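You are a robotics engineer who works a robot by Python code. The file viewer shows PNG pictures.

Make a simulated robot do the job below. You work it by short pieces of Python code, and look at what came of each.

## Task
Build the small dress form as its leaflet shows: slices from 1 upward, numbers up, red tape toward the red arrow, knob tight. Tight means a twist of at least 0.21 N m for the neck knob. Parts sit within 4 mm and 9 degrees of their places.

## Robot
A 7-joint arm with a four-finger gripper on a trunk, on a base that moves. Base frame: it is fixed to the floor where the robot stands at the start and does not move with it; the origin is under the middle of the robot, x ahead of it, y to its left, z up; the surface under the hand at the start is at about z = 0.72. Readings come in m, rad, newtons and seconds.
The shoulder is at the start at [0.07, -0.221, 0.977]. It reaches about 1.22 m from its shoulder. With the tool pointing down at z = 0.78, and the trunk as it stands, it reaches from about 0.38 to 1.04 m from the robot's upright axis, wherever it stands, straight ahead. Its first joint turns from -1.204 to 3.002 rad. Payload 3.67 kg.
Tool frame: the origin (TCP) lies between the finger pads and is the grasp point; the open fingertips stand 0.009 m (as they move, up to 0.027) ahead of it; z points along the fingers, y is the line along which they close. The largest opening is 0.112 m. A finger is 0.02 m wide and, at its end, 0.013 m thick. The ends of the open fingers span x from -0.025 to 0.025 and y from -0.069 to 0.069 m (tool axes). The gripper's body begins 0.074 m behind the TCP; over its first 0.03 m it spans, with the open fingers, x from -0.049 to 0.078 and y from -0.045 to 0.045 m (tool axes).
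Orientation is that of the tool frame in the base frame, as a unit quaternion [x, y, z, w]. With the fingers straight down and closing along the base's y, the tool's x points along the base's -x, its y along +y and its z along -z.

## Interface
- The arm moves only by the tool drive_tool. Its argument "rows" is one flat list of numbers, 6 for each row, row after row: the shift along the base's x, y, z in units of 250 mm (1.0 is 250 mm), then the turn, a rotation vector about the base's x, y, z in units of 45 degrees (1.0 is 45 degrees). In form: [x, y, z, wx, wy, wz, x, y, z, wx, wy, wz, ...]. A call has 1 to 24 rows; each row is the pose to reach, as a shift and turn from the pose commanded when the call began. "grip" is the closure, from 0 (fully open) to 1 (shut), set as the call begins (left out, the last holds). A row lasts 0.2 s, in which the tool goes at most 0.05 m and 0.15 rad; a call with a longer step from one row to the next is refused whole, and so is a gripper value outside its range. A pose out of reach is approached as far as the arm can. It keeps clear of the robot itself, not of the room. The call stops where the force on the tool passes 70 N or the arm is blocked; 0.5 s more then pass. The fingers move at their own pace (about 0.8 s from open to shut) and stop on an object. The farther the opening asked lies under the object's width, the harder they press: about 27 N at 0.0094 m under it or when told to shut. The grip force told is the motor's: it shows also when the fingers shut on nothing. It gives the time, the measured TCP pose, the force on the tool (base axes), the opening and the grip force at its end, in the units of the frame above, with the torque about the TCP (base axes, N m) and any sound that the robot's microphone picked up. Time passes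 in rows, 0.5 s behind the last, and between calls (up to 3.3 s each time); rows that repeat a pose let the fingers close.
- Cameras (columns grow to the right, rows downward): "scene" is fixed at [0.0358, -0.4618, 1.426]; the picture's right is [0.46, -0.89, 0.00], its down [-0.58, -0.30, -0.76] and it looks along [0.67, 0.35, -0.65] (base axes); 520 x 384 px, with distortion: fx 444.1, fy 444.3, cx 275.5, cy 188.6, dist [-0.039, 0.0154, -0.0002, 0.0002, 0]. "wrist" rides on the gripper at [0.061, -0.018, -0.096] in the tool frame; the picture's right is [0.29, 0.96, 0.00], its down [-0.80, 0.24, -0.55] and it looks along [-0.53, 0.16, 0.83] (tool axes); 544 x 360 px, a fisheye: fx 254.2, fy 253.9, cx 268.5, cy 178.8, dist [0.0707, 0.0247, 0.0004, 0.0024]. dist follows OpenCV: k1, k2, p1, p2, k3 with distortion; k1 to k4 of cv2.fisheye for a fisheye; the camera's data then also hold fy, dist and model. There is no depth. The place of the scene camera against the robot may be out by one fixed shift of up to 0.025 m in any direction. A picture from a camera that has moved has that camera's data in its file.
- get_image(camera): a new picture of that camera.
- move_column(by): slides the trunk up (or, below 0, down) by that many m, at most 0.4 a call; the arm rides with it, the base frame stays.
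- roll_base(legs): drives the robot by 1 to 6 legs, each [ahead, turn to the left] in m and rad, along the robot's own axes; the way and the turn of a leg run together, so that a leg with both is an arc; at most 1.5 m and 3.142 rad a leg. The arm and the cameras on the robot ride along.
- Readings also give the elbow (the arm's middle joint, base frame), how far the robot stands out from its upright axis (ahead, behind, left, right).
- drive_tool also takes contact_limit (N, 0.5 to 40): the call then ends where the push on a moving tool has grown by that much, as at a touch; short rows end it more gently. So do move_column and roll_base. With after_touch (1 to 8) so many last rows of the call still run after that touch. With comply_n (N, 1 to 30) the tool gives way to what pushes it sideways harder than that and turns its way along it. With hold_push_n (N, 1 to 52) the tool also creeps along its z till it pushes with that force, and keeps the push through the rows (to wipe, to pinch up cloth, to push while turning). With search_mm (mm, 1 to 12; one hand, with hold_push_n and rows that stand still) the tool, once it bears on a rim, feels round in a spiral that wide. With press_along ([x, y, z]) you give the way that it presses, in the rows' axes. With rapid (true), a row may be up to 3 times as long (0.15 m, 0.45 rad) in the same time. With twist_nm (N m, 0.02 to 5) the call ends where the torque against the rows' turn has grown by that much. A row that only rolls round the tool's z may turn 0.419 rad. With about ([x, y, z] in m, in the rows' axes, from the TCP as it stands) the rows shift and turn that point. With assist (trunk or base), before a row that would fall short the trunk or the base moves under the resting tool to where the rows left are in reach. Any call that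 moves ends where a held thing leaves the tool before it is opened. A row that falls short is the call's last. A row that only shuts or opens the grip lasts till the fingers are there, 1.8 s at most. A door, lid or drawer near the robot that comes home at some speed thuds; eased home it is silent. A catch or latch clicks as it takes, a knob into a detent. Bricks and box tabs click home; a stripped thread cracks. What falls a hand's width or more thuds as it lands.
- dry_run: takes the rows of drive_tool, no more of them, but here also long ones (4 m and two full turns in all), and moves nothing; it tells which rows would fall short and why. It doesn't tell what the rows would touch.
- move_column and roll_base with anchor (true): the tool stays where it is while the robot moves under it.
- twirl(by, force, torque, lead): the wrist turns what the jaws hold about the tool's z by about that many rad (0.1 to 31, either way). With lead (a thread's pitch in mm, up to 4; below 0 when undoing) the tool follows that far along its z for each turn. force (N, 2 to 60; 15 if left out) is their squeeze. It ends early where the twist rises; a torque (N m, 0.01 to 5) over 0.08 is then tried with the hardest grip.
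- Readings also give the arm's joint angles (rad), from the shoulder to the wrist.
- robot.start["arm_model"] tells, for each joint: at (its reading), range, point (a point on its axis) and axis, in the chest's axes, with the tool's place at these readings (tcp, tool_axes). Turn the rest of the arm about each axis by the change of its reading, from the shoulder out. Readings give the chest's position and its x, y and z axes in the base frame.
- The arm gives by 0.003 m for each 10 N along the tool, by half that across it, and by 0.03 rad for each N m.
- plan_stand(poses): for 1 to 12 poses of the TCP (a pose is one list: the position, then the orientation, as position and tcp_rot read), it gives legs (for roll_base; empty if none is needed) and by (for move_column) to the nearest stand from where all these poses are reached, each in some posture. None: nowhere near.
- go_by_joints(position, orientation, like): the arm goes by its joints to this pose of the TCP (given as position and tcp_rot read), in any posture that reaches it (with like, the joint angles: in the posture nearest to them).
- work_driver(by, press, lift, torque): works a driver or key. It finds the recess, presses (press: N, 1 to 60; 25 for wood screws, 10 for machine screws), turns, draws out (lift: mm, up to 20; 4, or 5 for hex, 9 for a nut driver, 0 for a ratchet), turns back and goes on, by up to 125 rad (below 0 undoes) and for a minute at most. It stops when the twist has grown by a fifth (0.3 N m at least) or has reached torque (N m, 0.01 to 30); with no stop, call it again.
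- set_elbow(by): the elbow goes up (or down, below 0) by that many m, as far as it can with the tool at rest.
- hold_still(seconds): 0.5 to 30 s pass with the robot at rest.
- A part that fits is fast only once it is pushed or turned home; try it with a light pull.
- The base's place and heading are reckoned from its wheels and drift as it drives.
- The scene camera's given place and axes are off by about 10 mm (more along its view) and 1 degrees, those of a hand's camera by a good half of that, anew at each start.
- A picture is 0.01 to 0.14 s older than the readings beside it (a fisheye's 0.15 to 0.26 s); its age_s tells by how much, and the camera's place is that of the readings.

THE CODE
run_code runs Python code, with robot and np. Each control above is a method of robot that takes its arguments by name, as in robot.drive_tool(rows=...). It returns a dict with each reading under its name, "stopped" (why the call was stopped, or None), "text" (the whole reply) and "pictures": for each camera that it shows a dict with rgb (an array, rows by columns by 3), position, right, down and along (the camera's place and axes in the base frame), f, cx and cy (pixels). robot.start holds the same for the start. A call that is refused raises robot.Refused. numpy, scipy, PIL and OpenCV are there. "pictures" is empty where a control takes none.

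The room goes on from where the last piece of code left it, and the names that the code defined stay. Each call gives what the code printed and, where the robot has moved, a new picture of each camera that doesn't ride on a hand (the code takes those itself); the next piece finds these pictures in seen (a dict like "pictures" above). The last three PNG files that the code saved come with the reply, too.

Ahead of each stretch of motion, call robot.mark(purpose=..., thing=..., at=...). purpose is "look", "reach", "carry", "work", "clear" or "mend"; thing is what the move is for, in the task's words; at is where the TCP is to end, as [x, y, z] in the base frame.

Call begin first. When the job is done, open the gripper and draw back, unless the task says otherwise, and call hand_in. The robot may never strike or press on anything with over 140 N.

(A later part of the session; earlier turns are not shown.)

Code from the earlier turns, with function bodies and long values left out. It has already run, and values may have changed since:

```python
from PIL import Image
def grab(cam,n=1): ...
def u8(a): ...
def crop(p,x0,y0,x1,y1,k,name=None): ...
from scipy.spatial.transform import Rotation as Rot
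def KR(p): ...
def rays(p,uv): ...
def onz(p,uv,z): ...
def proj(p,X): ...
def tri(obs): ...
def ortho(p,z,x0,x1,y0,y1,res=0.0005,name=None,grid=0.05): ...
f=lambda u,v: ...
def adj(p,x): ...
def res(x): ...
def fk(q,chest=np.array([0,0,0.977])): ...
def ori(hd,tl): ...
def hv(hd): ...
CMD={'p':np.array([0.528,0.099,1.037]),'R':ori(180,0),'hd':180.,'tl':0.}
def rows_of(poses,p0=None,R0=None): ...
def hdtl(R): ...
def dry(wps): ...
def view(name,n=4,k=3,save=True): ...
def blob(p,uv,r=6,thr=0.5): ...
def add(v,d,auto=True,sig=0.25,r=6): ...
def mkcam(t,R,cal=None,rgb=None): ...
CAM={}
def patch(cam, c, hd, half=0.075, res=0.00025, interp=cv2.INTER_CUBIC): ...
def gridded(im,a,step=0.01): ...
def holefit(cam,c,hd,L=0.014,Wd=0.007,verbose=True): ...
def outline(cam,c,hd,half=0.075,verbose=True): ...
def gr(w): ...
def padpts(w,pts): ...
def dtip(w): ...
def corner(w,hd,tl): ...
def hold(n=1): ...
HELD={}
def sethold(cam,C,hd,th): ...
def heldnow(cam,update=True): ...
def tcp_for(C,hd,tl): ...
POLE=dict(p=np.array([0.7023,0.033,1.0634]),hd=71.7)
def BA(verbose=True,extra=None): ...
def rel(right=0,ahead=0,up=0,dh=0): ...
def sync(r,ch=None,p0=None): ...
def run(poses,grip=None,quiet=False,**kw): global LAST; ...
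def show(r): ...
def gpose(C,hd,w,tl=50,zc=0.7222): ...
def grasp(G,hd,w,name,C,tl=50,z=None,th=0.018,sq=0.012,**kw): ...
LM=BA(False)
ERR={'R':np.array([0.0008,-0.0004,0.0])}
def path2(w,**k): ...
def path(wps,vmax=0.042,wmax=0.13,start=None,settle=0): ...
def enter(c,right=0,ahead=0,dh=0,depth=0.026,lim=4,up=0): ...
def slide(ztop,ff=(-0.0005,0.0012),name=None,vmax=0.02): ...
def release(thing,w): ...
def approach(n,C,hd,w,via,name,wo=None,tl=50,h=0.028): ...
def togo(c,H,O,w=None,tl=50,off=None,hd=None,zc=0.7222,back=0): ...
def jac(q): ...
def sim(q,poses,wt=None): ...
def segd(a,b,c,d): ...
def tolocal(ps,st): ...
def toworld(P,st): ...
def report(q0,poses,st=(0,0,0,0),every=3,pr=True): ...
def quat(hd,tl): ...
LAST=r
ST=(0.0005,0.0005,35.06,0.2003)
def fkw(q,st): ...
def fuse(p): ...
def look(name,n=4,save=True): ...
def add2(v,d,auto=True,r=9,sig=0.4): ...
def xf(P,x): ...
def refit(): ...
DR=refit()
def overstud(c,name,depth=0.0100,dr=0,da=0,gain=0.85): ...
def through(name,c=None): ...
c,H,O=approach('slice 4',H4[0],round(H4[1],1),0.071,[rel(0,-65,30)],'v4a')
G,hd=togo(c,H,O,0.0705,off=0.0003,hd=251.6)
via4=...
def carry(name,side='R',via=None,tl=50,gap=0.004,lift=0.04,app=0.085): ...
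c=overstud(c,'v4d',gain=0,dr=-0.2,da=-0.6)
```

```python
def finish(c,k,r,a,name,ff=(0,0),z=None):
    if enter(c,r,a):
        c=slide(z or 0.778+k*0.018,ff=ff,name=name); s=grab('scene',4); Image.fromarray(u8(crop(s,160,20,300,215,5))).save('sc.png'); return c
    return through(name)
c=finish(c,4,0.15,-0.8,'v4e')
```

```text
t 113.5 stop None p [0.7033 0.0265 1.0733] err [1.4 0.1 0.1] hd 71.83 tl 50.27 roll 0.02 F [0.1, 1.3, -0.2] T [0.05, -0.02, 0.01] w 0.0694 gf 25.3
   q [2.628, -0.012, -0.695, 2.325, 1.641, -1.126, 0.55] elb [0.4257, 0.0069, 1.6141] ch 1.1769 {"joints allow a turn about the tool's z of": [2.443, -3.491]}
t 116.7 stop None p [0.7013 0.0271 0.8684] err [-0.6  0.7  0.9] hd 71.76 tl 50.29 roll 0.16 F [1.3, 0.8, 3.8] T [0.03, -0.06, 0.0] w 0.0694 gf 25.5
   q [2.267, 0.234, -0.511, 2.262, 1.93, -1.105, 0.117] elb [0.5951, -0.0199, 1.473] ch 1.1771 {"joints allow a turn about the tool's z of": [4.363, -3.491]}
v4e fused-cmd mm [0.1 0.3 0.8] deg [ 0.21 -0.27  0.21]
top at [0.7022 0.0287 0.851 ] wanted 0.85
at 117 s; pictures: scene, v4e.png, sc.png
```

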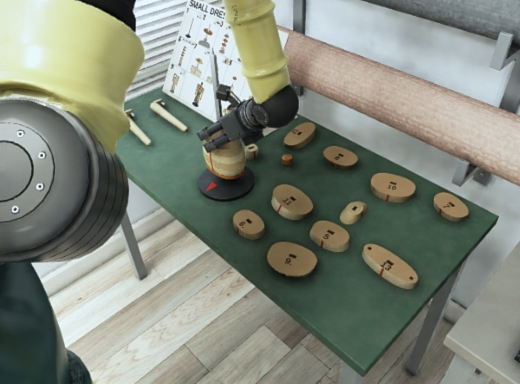

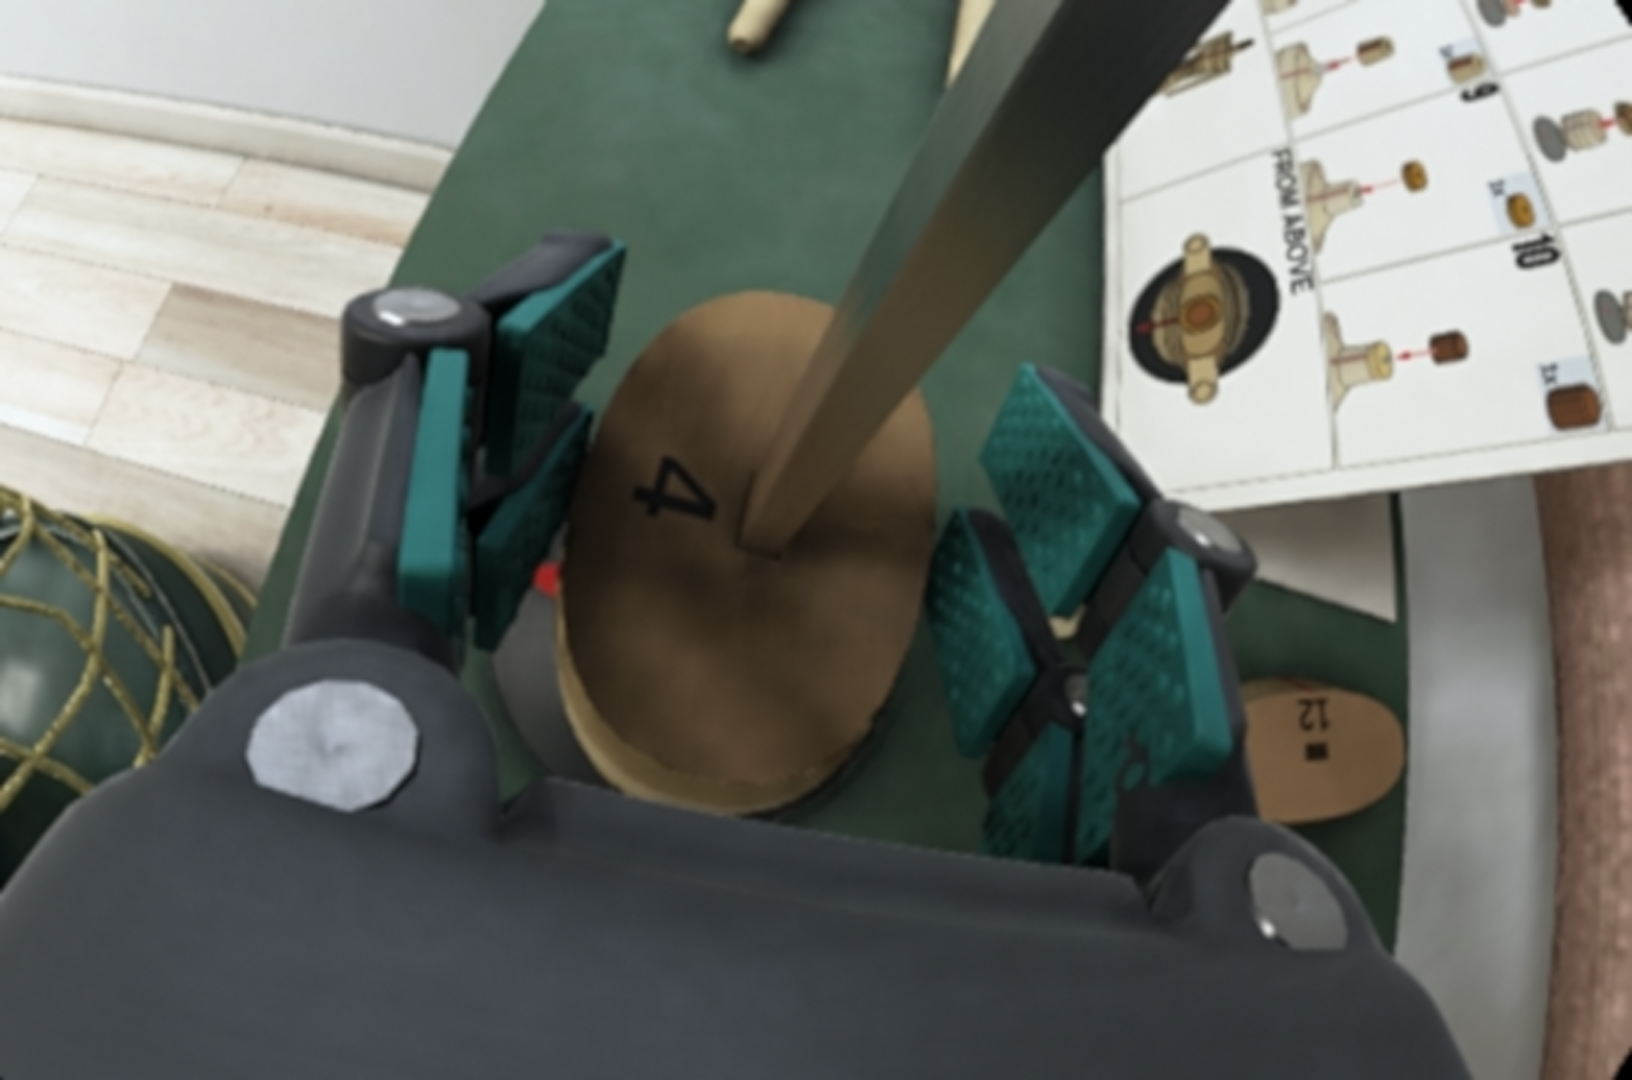

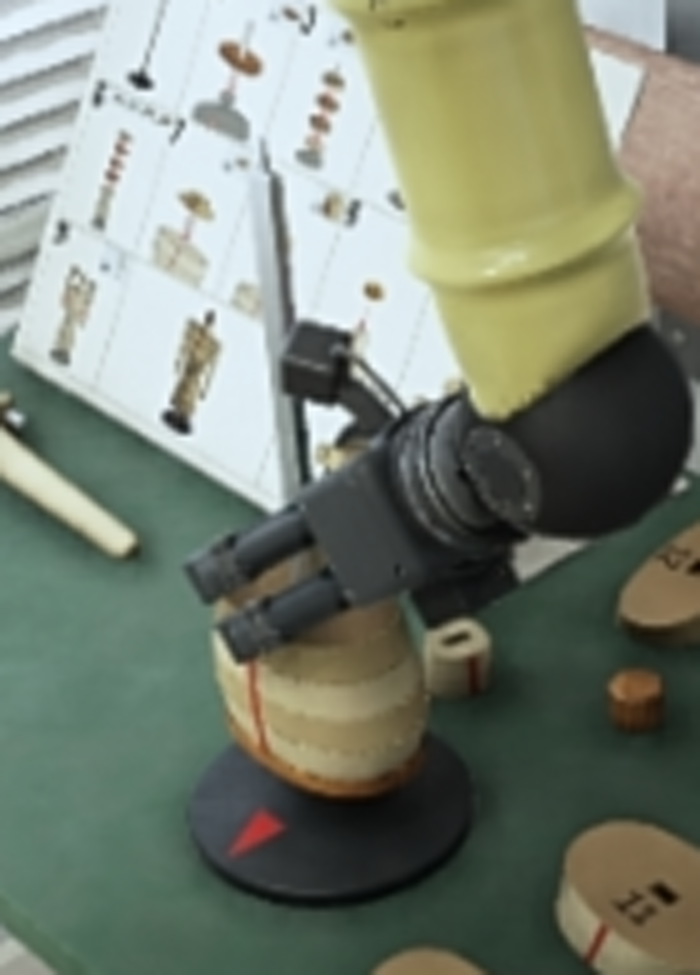

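```python
def precheck(C,hd,w=0.065):
    G=gpose(C,hd,w); return dry([rel(0,-65,35),(G+[0,0,0.06],hd,50),(G,hd,50),(G+[0,0,0.05],hd,50),(np.array([0.677,-0.05,1.115]),72,50),(np.array([0.703,0.03,1.1]),72,50),(np.array([0.703,0.03,0.88]),72,50)])
r=precheck(LM['5'],78.5)
if 'every row' in r['text']:
    release('slice 4',0.082)
    c,H,O=approach('slice 5',LM['5'],78.5,0.064,[rel(0,-65,25)],'v5a',wo=0.078)
```

```text
every row is in reach
t 120.7 stop None p [ 0.6453 -0.2652  0.7824] err [ 2.6  3.  -2.1] hd 78.53 tl 50.29 roll -0.01 F [0.3, 0.1, 0.0] T [-0.04, 0.01, -0.05] w 0.0781 gf 0.1
   q [2.138, 0.693, -0.862, 2.07, 1.436, -1.299, -0.106] elb [0.6634, -0.2385, 1.3625] ch 1.1765 {"joints allow a turn about the tool's z of": [2.967, -2.967]}
v5a fused-cmd mm [ 2.1  2.1 -1.1] deg [ 0.29 -0.1   0.13]
hole [ 0.6429 -0.2654  0.738 ] hd 78.22 L 14.37 W 7.41 blur 0.68 rms 3.0
outline [ 0.6409 -0.2663  0.738 ] hd 76.42 long 85.0 short 58.6
outline centre right of hole by -1.8 mm
at 121 s; pictures: scene, v5a.png, plan.png
```

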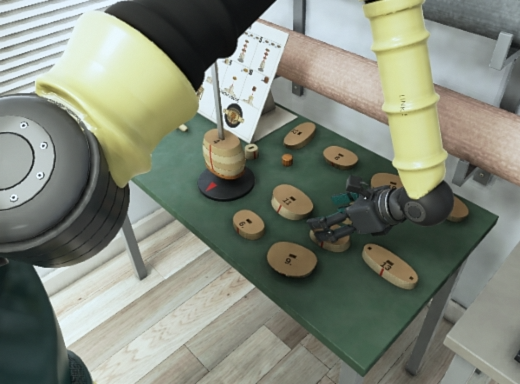

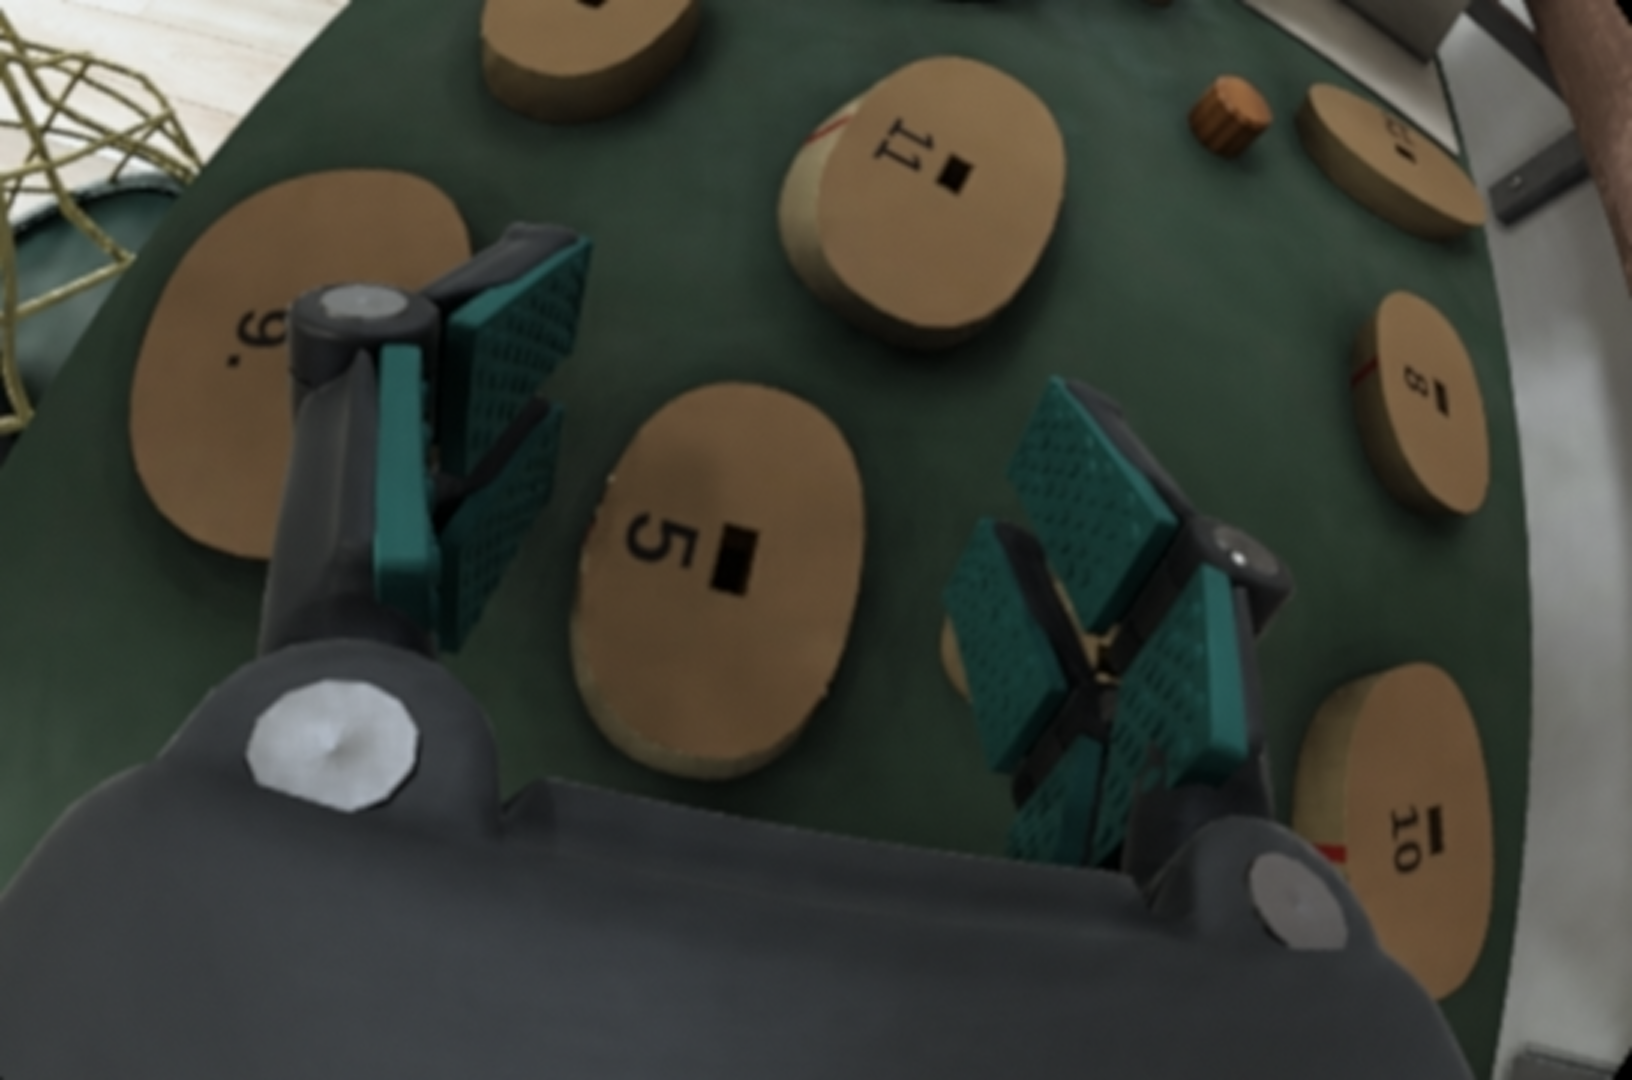

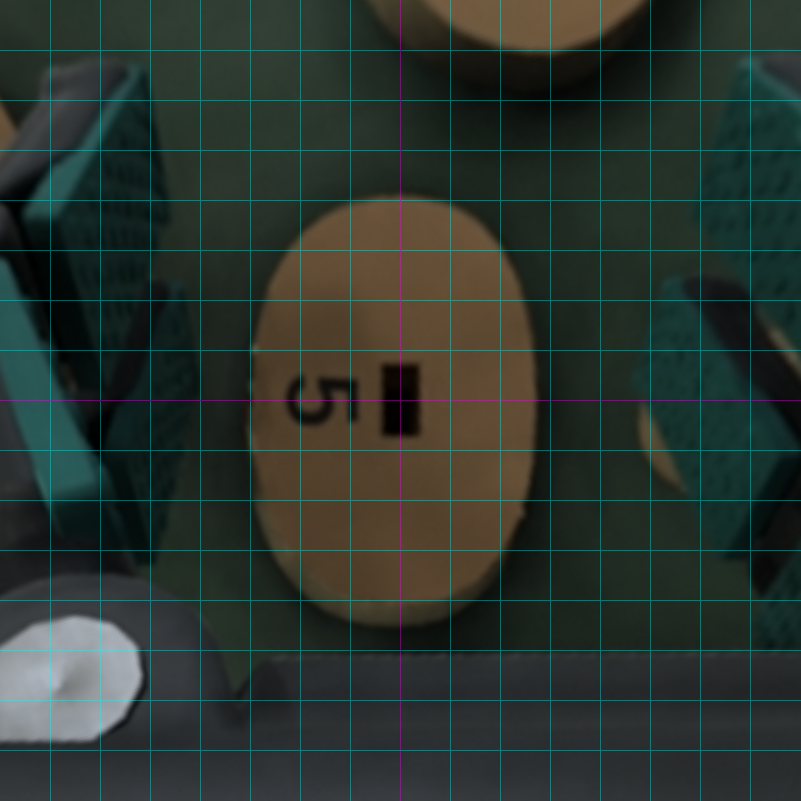

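```python
def togo(c,H,O,w=None,tl=50,off=None,hd=None,zc=0.7224,back=0,k=0.7):
    hd=H[1]+0.3 if hd is None else hd; off=(O[0]-H[0])@hv(hd-90) if off is None else off
    e=c['t']-CMD['p']; G=gpose(H[0]+off*hv(hd-90)-back*hv(hd),hd,w or O[3],tl,zc)-e*[k,k,0.5]; return G,hd
G,hd=togo(c,H,O,0.063,off=-0.0012)
c=grasp(G,hd,0.063,'v5b',H[0])
ERR['R']=np.array([0.0010,0.0005,0.0])
if c is not None:
    robot.mark(purpose='carry',thing='slice 5',at=[0.703,0.029,0.885])
    c=carry('v5c')
```

```text
t 122.5 stop None p [ 0.6412 -0.2667  0.7563] err [ 1.4  2.  -1. ] hd 78.53 tl 50.29 roll -0.01 F [0.1, 0.5, 1.0] T [0.02, 0.0, 0.04] w 0.0628 gf 27.1
   q [2.091, 0.731, -0.813, 2.046, 1.454, -1.279, -0.133] elb [0.6703, -0.2497, 1.3386] ch 1.1776 {'mean force': [-0.15, -0.03, 0.18], "joints allow a turn about the tool's z of": [3.142, -2.967]}
v5b fused-cmd mm [ 0.5  0.8 -0.5] deg [ 0.22 -0.08  0.11]
hole [ 0.6415 -0.265   0.738 ] hd 78.06 L 14.48 W 7.65 blur 0.61 rms 4.2
held {'H': array([-0.0126,  0.0006,  0.0144]), 'ax': array([0.6396, 0.0099, 0.7686]), 'n': array([ 0.7687,  0.0006, -0.6396]), 'th': 0.018, 'dz': np.float64(-0.016312351458465102)}
t 127.0 stop None p [0.7009 0.0275 1.1046] err [ 0.4  1.3 -0.1] hd 71.95 tl 50.36 roll 0.15 F [-0.4, 0.0, -0.3] T [0.01, 0.0, 0.02] w 0.0628 gf 26.7
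   q [2.517, -0.209, -0.859, 2.321, 1.669, -1.381, 0.637] elb [0.4019, 0.107, 1.5806] ch 1.1771 {"joints allow a turn about the tool's z of": [2.269, -2.094]}
v5c fused-cmd mm [0.  0.7 0.6] deg [ 0.26 -0.22  0.33]
hole top [0.7021 0.0296 1.0864] stud rel: right 0.95 ahead 0.02 up -22.57
at 127 s; pictures: scene, v5b.png, thr.png
```

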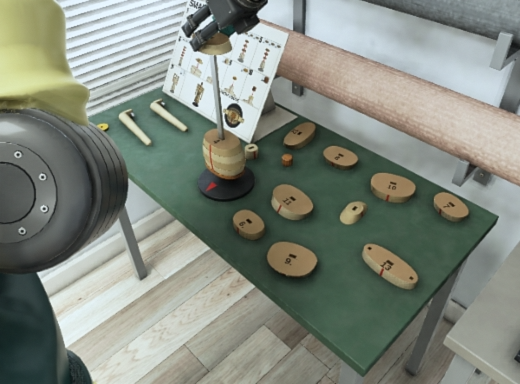

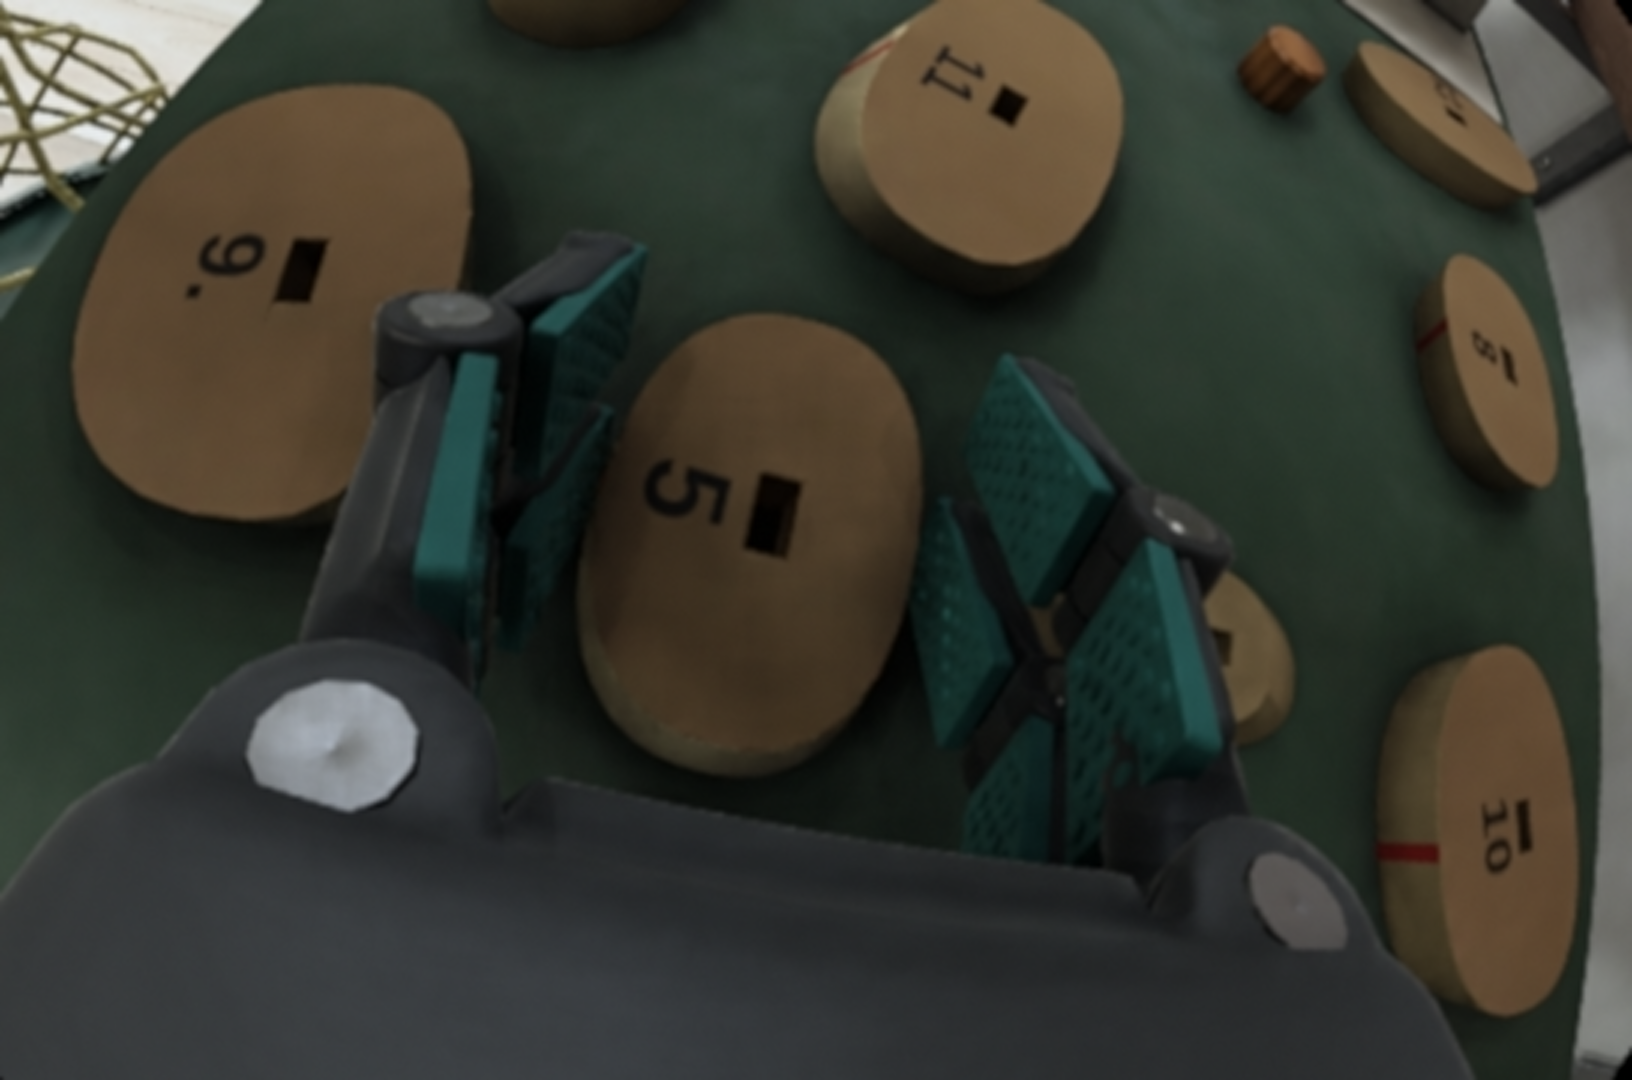

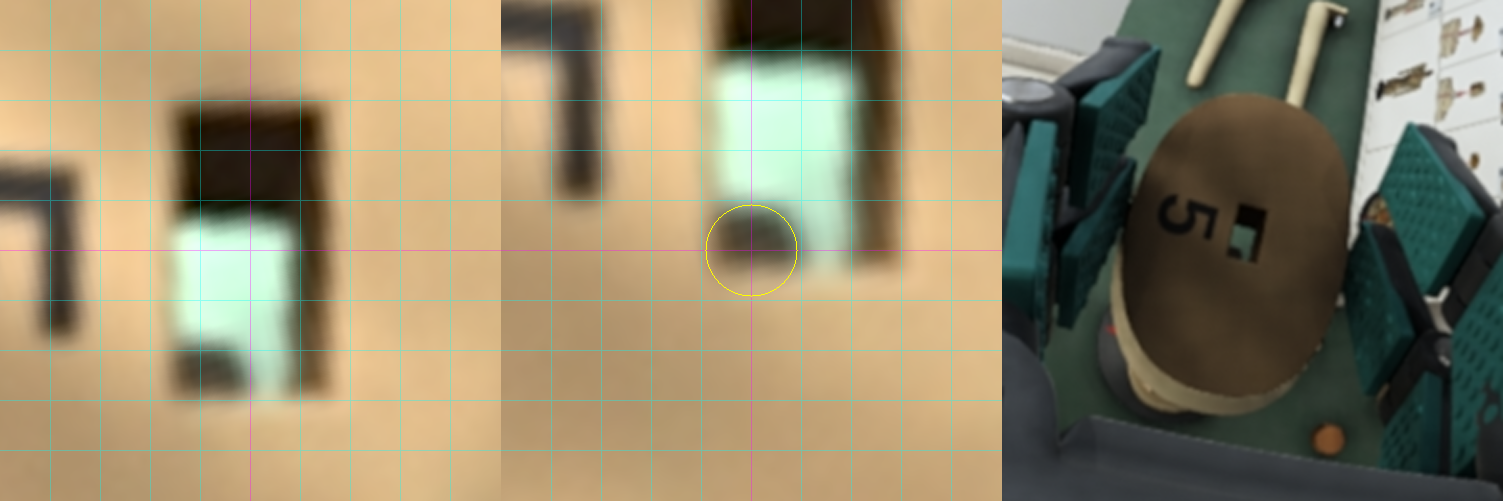

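```python
def slidecheck(z):
    r=report(LAST['joint angles'],path([(np.r_[CMD['p'][:2],z+0.017],CMD['hd'],CMD['tl'])]),ST,pr=False); print('slide: q',np.round(r[0],2),'forearm %.3f err %.3f margin %.2f'%r[1:])
c=overstud(c,'v5d',gain=0,dr=0.2,da=0.2); slidecheck(0.868)
```

```text
t 128.6 stop None p [0.7007 0.0269 1.0892] err [-0.   0.5 -0.9] hd 71.95 tl 50.36 roll 0.15 F [-1.5, -0.6, -0.4] T [0.01, 0.02, 0.0] w 0.0628 gf 26.6
   q [2.498, -0.19, -0.845, 2.323, 1.689, -1.37, 0.606] elb [0.411, 0.1039, 1.5758] ch 1.1771 {"joints allow a turn about the tool's z of": [2.269, -2.618]}
v5d fused-cmd mm [ 0.4 -0.3 -0.7] deg [ 0.23 -0.25  0.28]
hole top [0.7027 0.0287 1.0706] stud rel: right 0.04 ahead 0.69 up -6.73
slide: q [ 2.15 -0.01 -0.66  2.28  1.98 -1.37  0.26] forearm 0.144 err 0.000 margin 0.18
at 129 s; pictures: scene, thr.png
```

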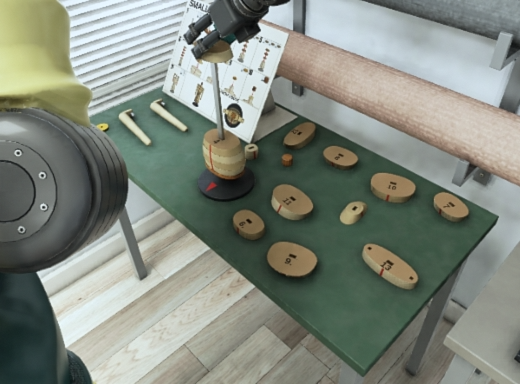

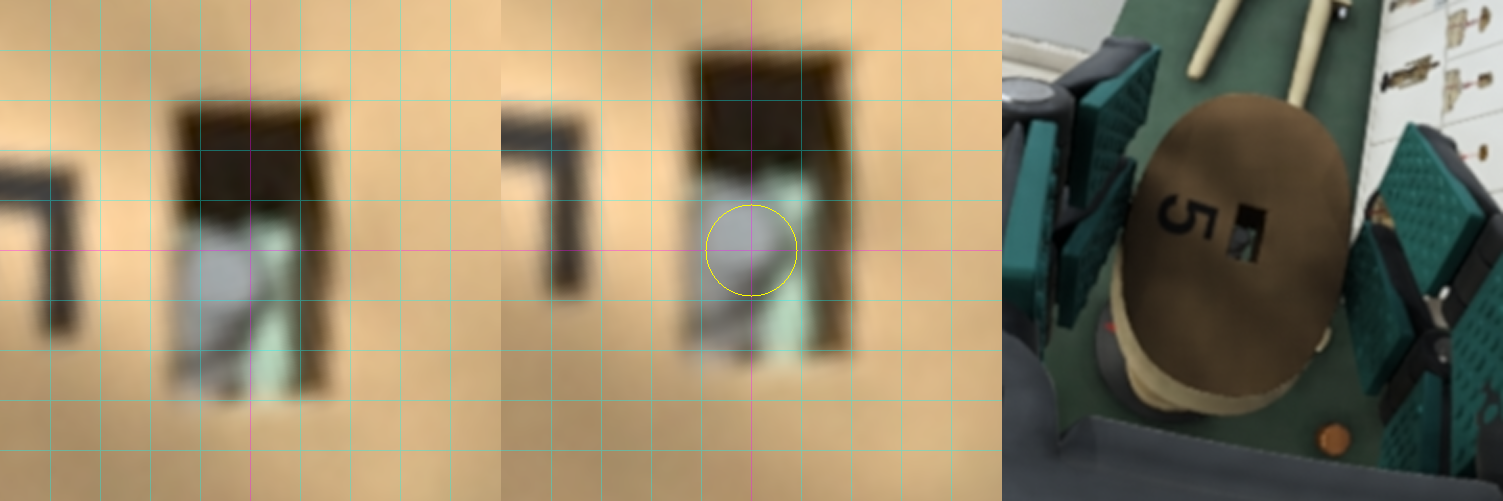

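```python
c=finish(c,5,-0.8,0.9,'v5e',ff=(0,0.0005))
r=precheck(LM['6'],65)
```

```text
t 130.0 stop stopped in row 4: the force on the tool changed by as much as was asked; the commanded pose now lies on the row's line, as far along as the tool got p [0.7006 0.0285 1.086 ] err [ 0.4  1.  -0. ] hd 71.96 tl 50.15 roll 0.18 F [1.2, -0.5, 0.5] T [-0.07, -0.03, -0.01] w 0.0628 gf 27.2
   q [2.491, -0.195, -0.843, 2.327, 1.696, -1.372, 0.6] elb [0.4156, 0.1125, 1.5722] ch 1.1773 {"joints allow a turn about the tool's z of": [2.269, -2.618]}
v5e fused-cmd mm [ 0.1 -0.   0.5] deg [ 0.06 -0.26  0.32]
hole top [0.702  0.0301 1.0676] stud rel: right 1.20 ahead -0.38 up -3.81
every row is in reach
at 130 s; pictures: scene, thr.png
```

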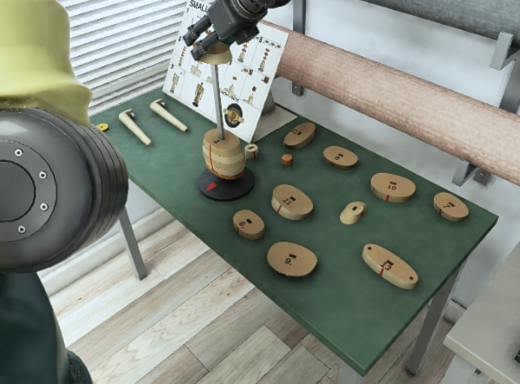

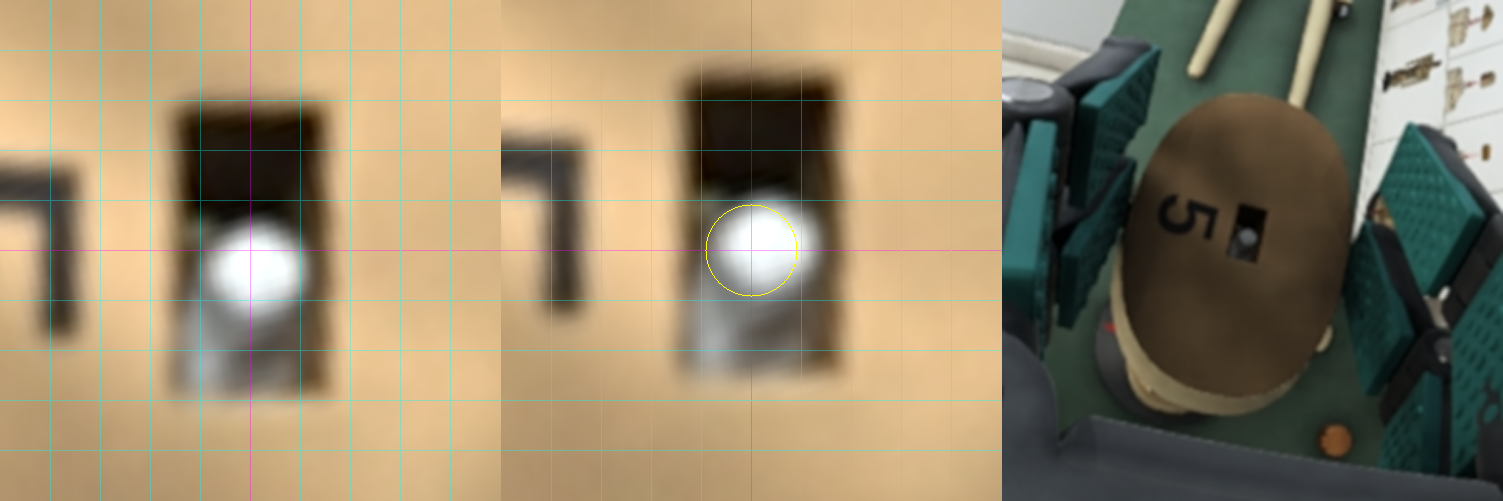

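```python
def enter(c,right=0,ahead=0,dh=0,depth=0.024,lim=6,up=0):
    C=c['t']+c['Rtool']@HELD['H']; dz=(C[2]-HELD['th'])-(POLE['p'][2]-depth)
    P=[rel(right,ahead,up,dh)]+path([rel(right,ahead,-dz*1e3,dh)],vmax=0.005,start=rel(right,ahead,up,dh))
    r=run(P,contact_limit=lim)
    return not r['stopped']
c=finish(c,5,0.55,0.1,'v5f',ff=(0,0.0003))
```

```text
t 131.2 stop None p [0.7001 0.0282 1.0785] err [-0.7  0.8  2.3] hd 71.96 tl 50.15 roll 0.18 F [1.0, 0.6, -0.6] T [-0.05, 0.01, 0.04] w 0.0628 gf 26.4
   q [2.48, -0.185, -0.833, 2.328, 1.71, -1.368, 0.583] elb [0.4209, 0.1074, 1.5677] ch 1.1773 {"joints allow a turn about the tool's z of": [2.443, -3.142]}
t 134.2 stop None p [0.7007 0.0271 0.889 ] err [-0.1 -0.5  1.9] hd 72.03 tl 50.34 roll 0.19 F [-0.2, 0.4, -0.2] T [0.01, 0.01, -0.01] w 0.0628 gf 26.3
   q [2.19, 0.035, -0.634, 2.281, 1.96, -1.314, 0.236] elb [0.5662, 0.0801, 1.4538] ch 1.1773 {"joints allow a turn about the tool's z of": [4.189, -3.491]}
v5f fused-cmd mm [-0.2 -0.1  1.2] deg [ 0.22 -0.21  0.34]
top at [0.7022 0.0302 0.8694] wanted 0.868
at 134 s; pictures: scene, v5f.png, sc.png
```

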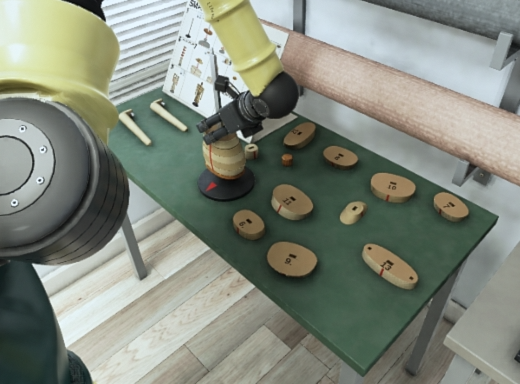

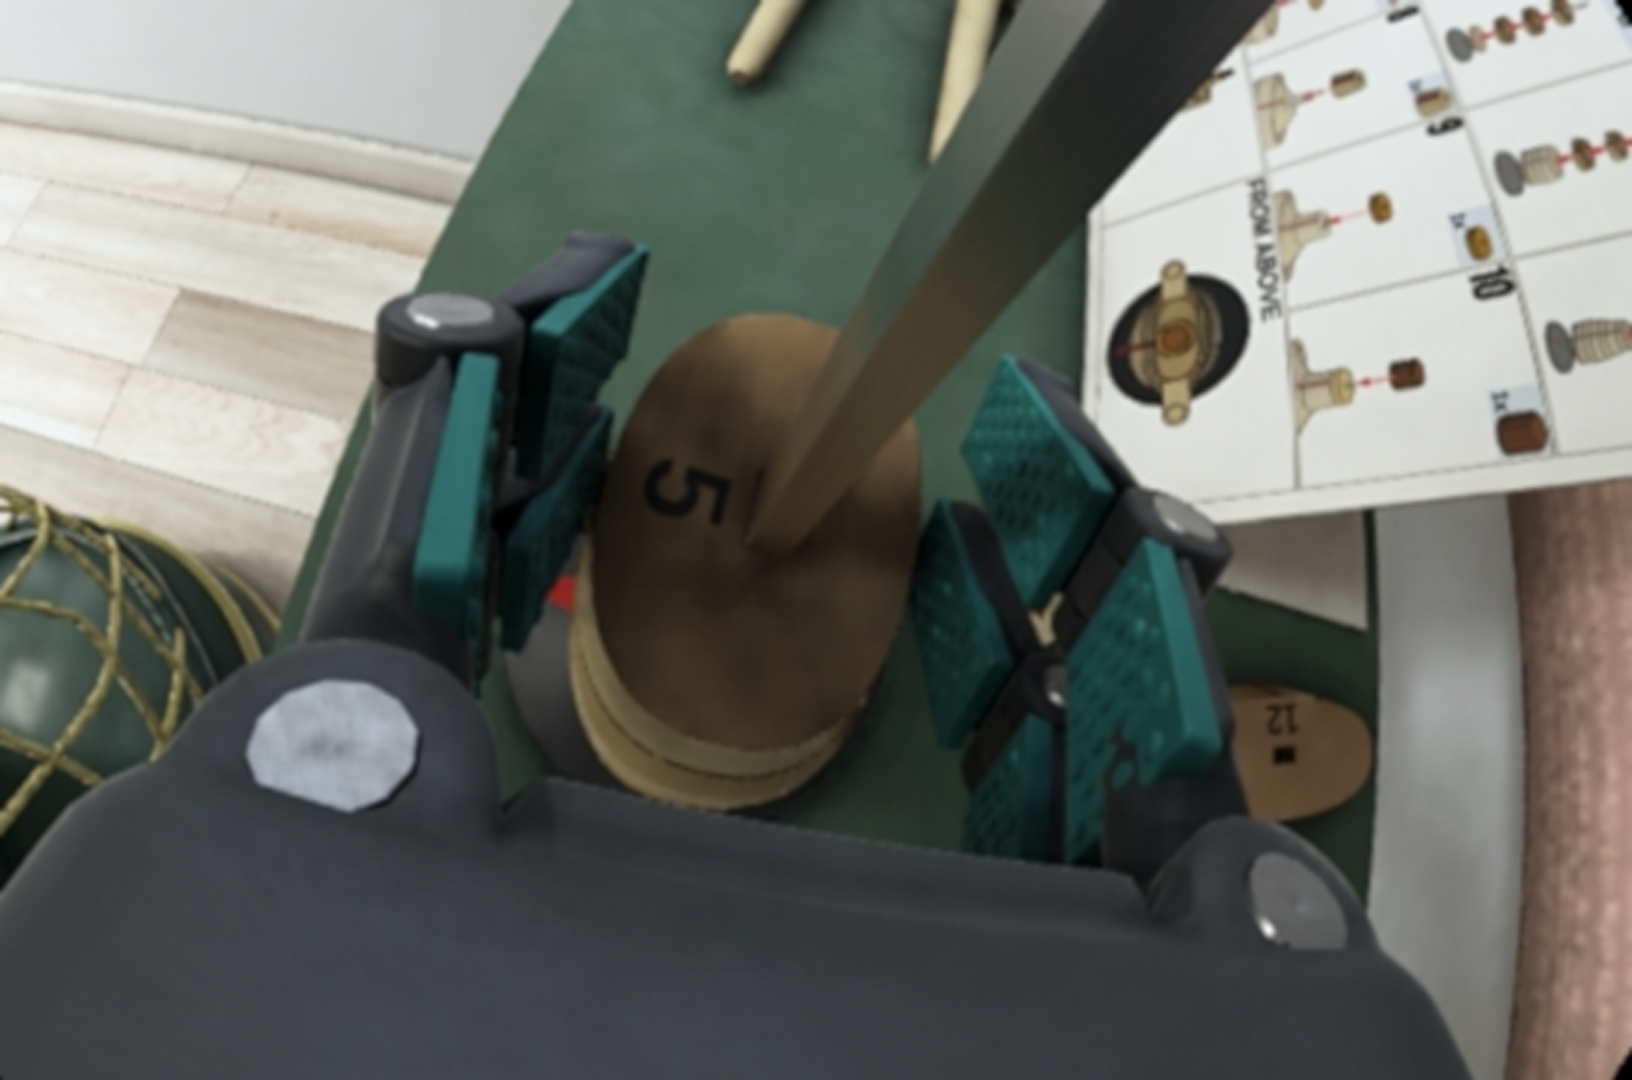

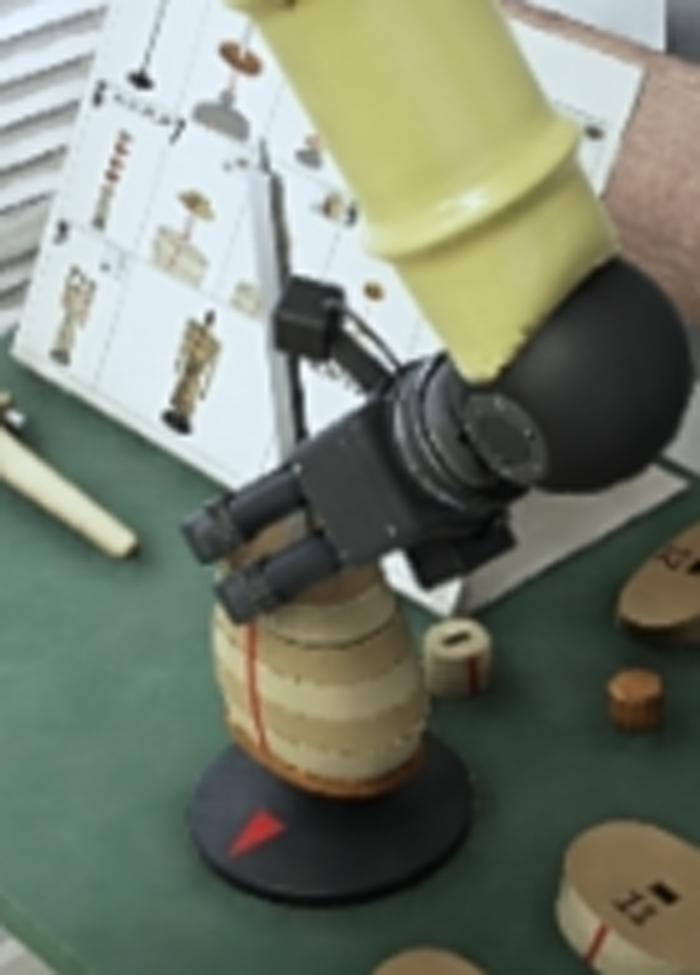

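```python
def precheck(C,hd,w=0.065,z=0.9):
    G=gpose(C,hd,w); W=[rel(0,-65,25),(G+[0,0,0.06],hd,50),(G,hd,50),(G+[0,0,0.05],hd,50),(np.array([0.677,-0.05,1.115]),72,50),(np.array([0.703,0.03,1.1]),72,50),(np.array([0.703,0.03,z]),72,50)]
    r=report(LAST['joint angles'],path(W),ST,pr=False); print('sim q end',np.round(r[0],2),'forearm %.3f err %.3f margin %.2f'%r[1:])
    return 'every row' in dry(W)['text'] and r[1]>0.115
# box under the gripper, from the scene picture
c=CAM['v5f']; Sx=dict(CAM['S']); 
for uv in [(405,560),(422,587),(516,540),(508,520),(275,320),(345,288)]:
    d=rays(Sx,(160+(uv[0]+.5)/5-.5,20+(uv[1]+.5)/5-.5))[0]; o=xf(Sx['position'],DR); d=Rot.from_euler('z',DR[2]).apply(d)
    ot=c['Rtool'].T@(o-c['t']); dt=c['Rtool'].T@d
    print(uv,[np.round(ot+dt*(y-ot[1])/dt[1],3) for y in (-0.025,0,0.02)])
if precheck(LM['6'],65):
    release('slice 5',0.078)
    c,H,O=approach('slice 6',LM['6'],64.7,0.057,[rel(0,-65,20)],'v6a',wo=0.074)
```

```text
(405, 560) [array([-0.033, -0.025, -0.103]), array([-0.034,  0.   , -0.063]), array([-0.035,  0.02 , -0.031])]
(422, 587) [array([-0.046, -0.025, -0.105]), array([-0.047, -0.   , -0.065]), array([-0.049,  0.02 , -0.033])]
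(516, 540) [array([-0.044, -0.025, -0.179]), array([-0.046,  0.   , -0.142]), array([-0.047,  0.02 , -0.113])]
(508, 520) [array([-0.037, -0.025, -0.18 ]), array([-0.038, -0.   , -0.144]), array([-0.039,  0.02 , -0.115])]
(275, 320) [array([ 0.073, -0.025, -0.102]), array([ 0.077,  0.   , -0.062]), array([ 0.081,  0.02 , -0.03 ])]
(345, 288) [array([ 0.066, -0.025, -0.156]), array([ 0.071,  0.   , -0.119]), array([ 0.074,  0.02 , -0.089])]
sim q end [ 2.15 -0.05 -0.7   2.28  1.97 -1.4   0.3 ] forearm 0.144 err 0.000 margin 0.01
every row is in reach
t 137.0 stop None p [ 0.5927 -0.0977  0.7848] err [-1.7  0.3 -0.3] hd 64.63 tl 50.06 roll -0.13 F [0.0, 0.6, -0.3] T [-0.01, 0.0, 0.01] w 0.0745 gf 0.1
   q [1.957, 0.346, -0.639, 2.398, 2.026, -1.473, -0.164] elb [0.6739, -0.0397, 1.3293] ch 1.1783 {"joints allow a turn about the tool's z of": [3.665, -3.142]}
v6a fused-cmd mm [-1.1 -0.6 -0.3] deg [ 0.14  0.08 -0.06]
hole [ 0.5941 -0.0956  0.738 ] hd 66.17 L 14.28 W 7.41 blur 0.72 rms 4.0
outline [ 0.5922 -0.0955  0.738 ] hd 64.88 long 79.0 short 54.5
outline centre right of hole by -1.7 mm
at 137 s; pictures: scene, v6a.png, plan.png
```

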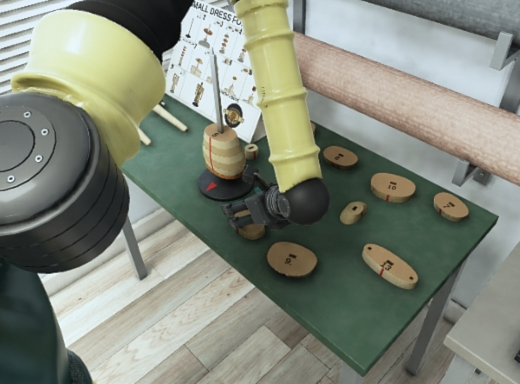

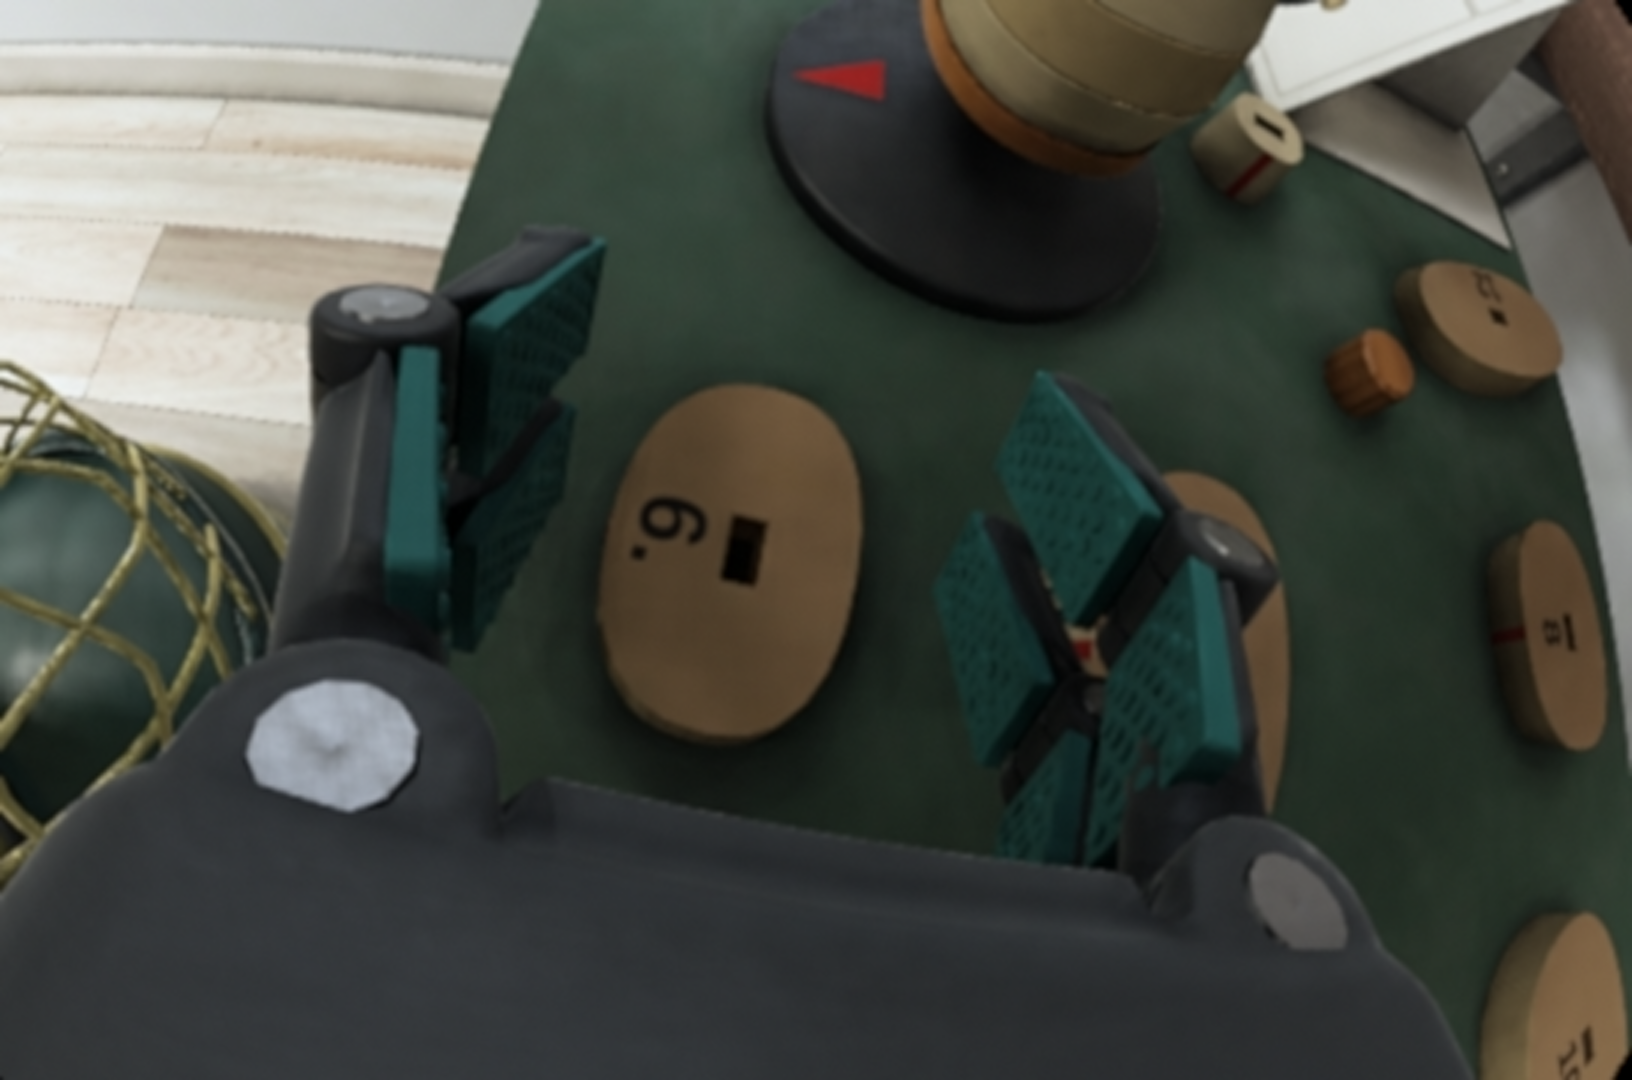

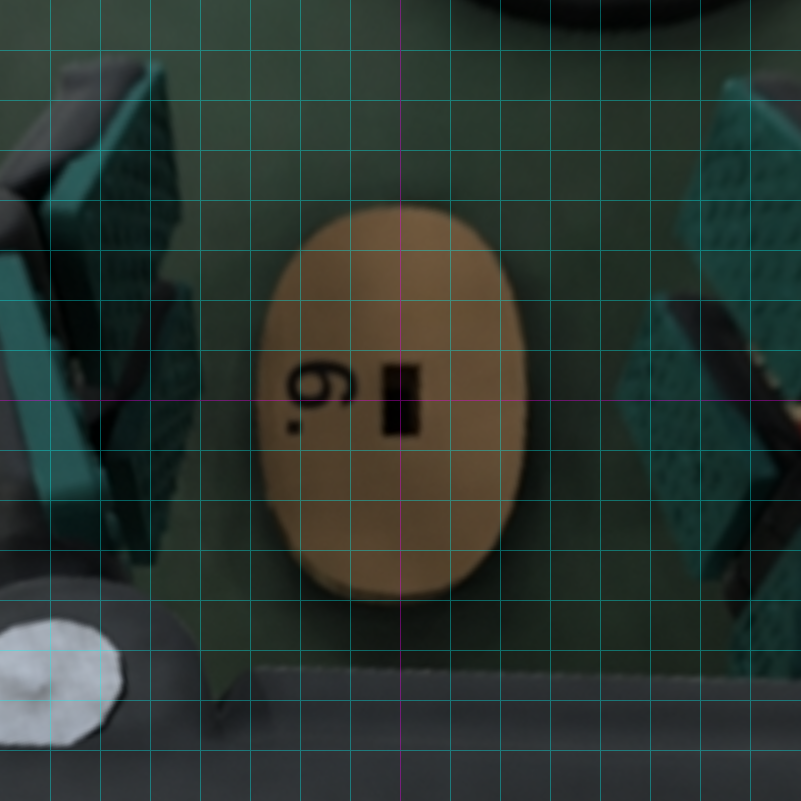

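```python
G,hd=togo(c,H,O,0.0565,off=-0.0015,hd=66.0)
c=grasp(G,hd,0.0565,'v6b',H[0])
ERR['R']=np.array([0.0007,0.0004,0.0])
if c is not None:
    robot.mark(purpose='carry',thing='slice 6',at=[0.703,0.029,0.903])
    c=carry('v6c'); slidecheck(0.886)
```

```text
t 139.2 stop None p [ 0.5921 -0.096   0.7583] err [-0.2  1.1  0.7] hd 66.25 tl 50.07 roll -0.28 F [-0.6, 1.4, 0.8] T [0.0, 0.02, 0.0] w 0.0563 gf 26.2
   q [1.899, 0.361, -0.599, 2.354, 2.032, -1.475, -0.188] elb [0.6796, -0.0439, 1.3051] ch 1.1786 {'mean force': [-0.22, 0.06, 0.43], "joints allow a turn about the tool's z of": [3.84, -3.142]}
v6b fused-cmd mm [-0.1  0.8  0.6] deg [0.27 0.19 0.23]
hole [ 0.5941 -0.0941  0.738 ] hd 65.58 L 14.61 W 7.60 blur 0.63 rms 4.1
held {'H': array([-0.0137,  0.0009,  0.0151]), 'ax': array([0.6405, 0.0113, 0.7679]), 'n': array([ 0.7679, -0.005 , -0.6405]), 'th': 0.018, 'dz': np.float64(-0.016312351458465102)}
t 142.9 stop None p [0.6999 0.0286 1.1071] err [-0.6  2.   1.1] hd 71.65 tl 50.20 roll 0.03 F [0.1, 0.1, -0.3] T [-0.01, 0.0, -0.02] w 0.0563 gf 26.9
   q [2.529, -0.206, -0.853, 2.321, 1.665, -1.367, 0.644] elb [0.395, 0.1051, 1.5871] ch 1.1771 {"joints allow a turn about the tool's z of": [2.269, -2.269]}
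v6c fused-cmd mm [-0.5  0.7  1.5] deg [ 0.17 -0.18  0.02]
hole top [0.7018 0.0297 1.0873] stud rel: right 1.22 ahead 0.02 up -23.52
slide: q [ 2.19 -0.02 -0.68  2.29  1.96 -1.36  0.28] forearm 0.152 err 0.000 margin 0.18
at 143 s; pictures: scene, v6b.png, thr.png
```

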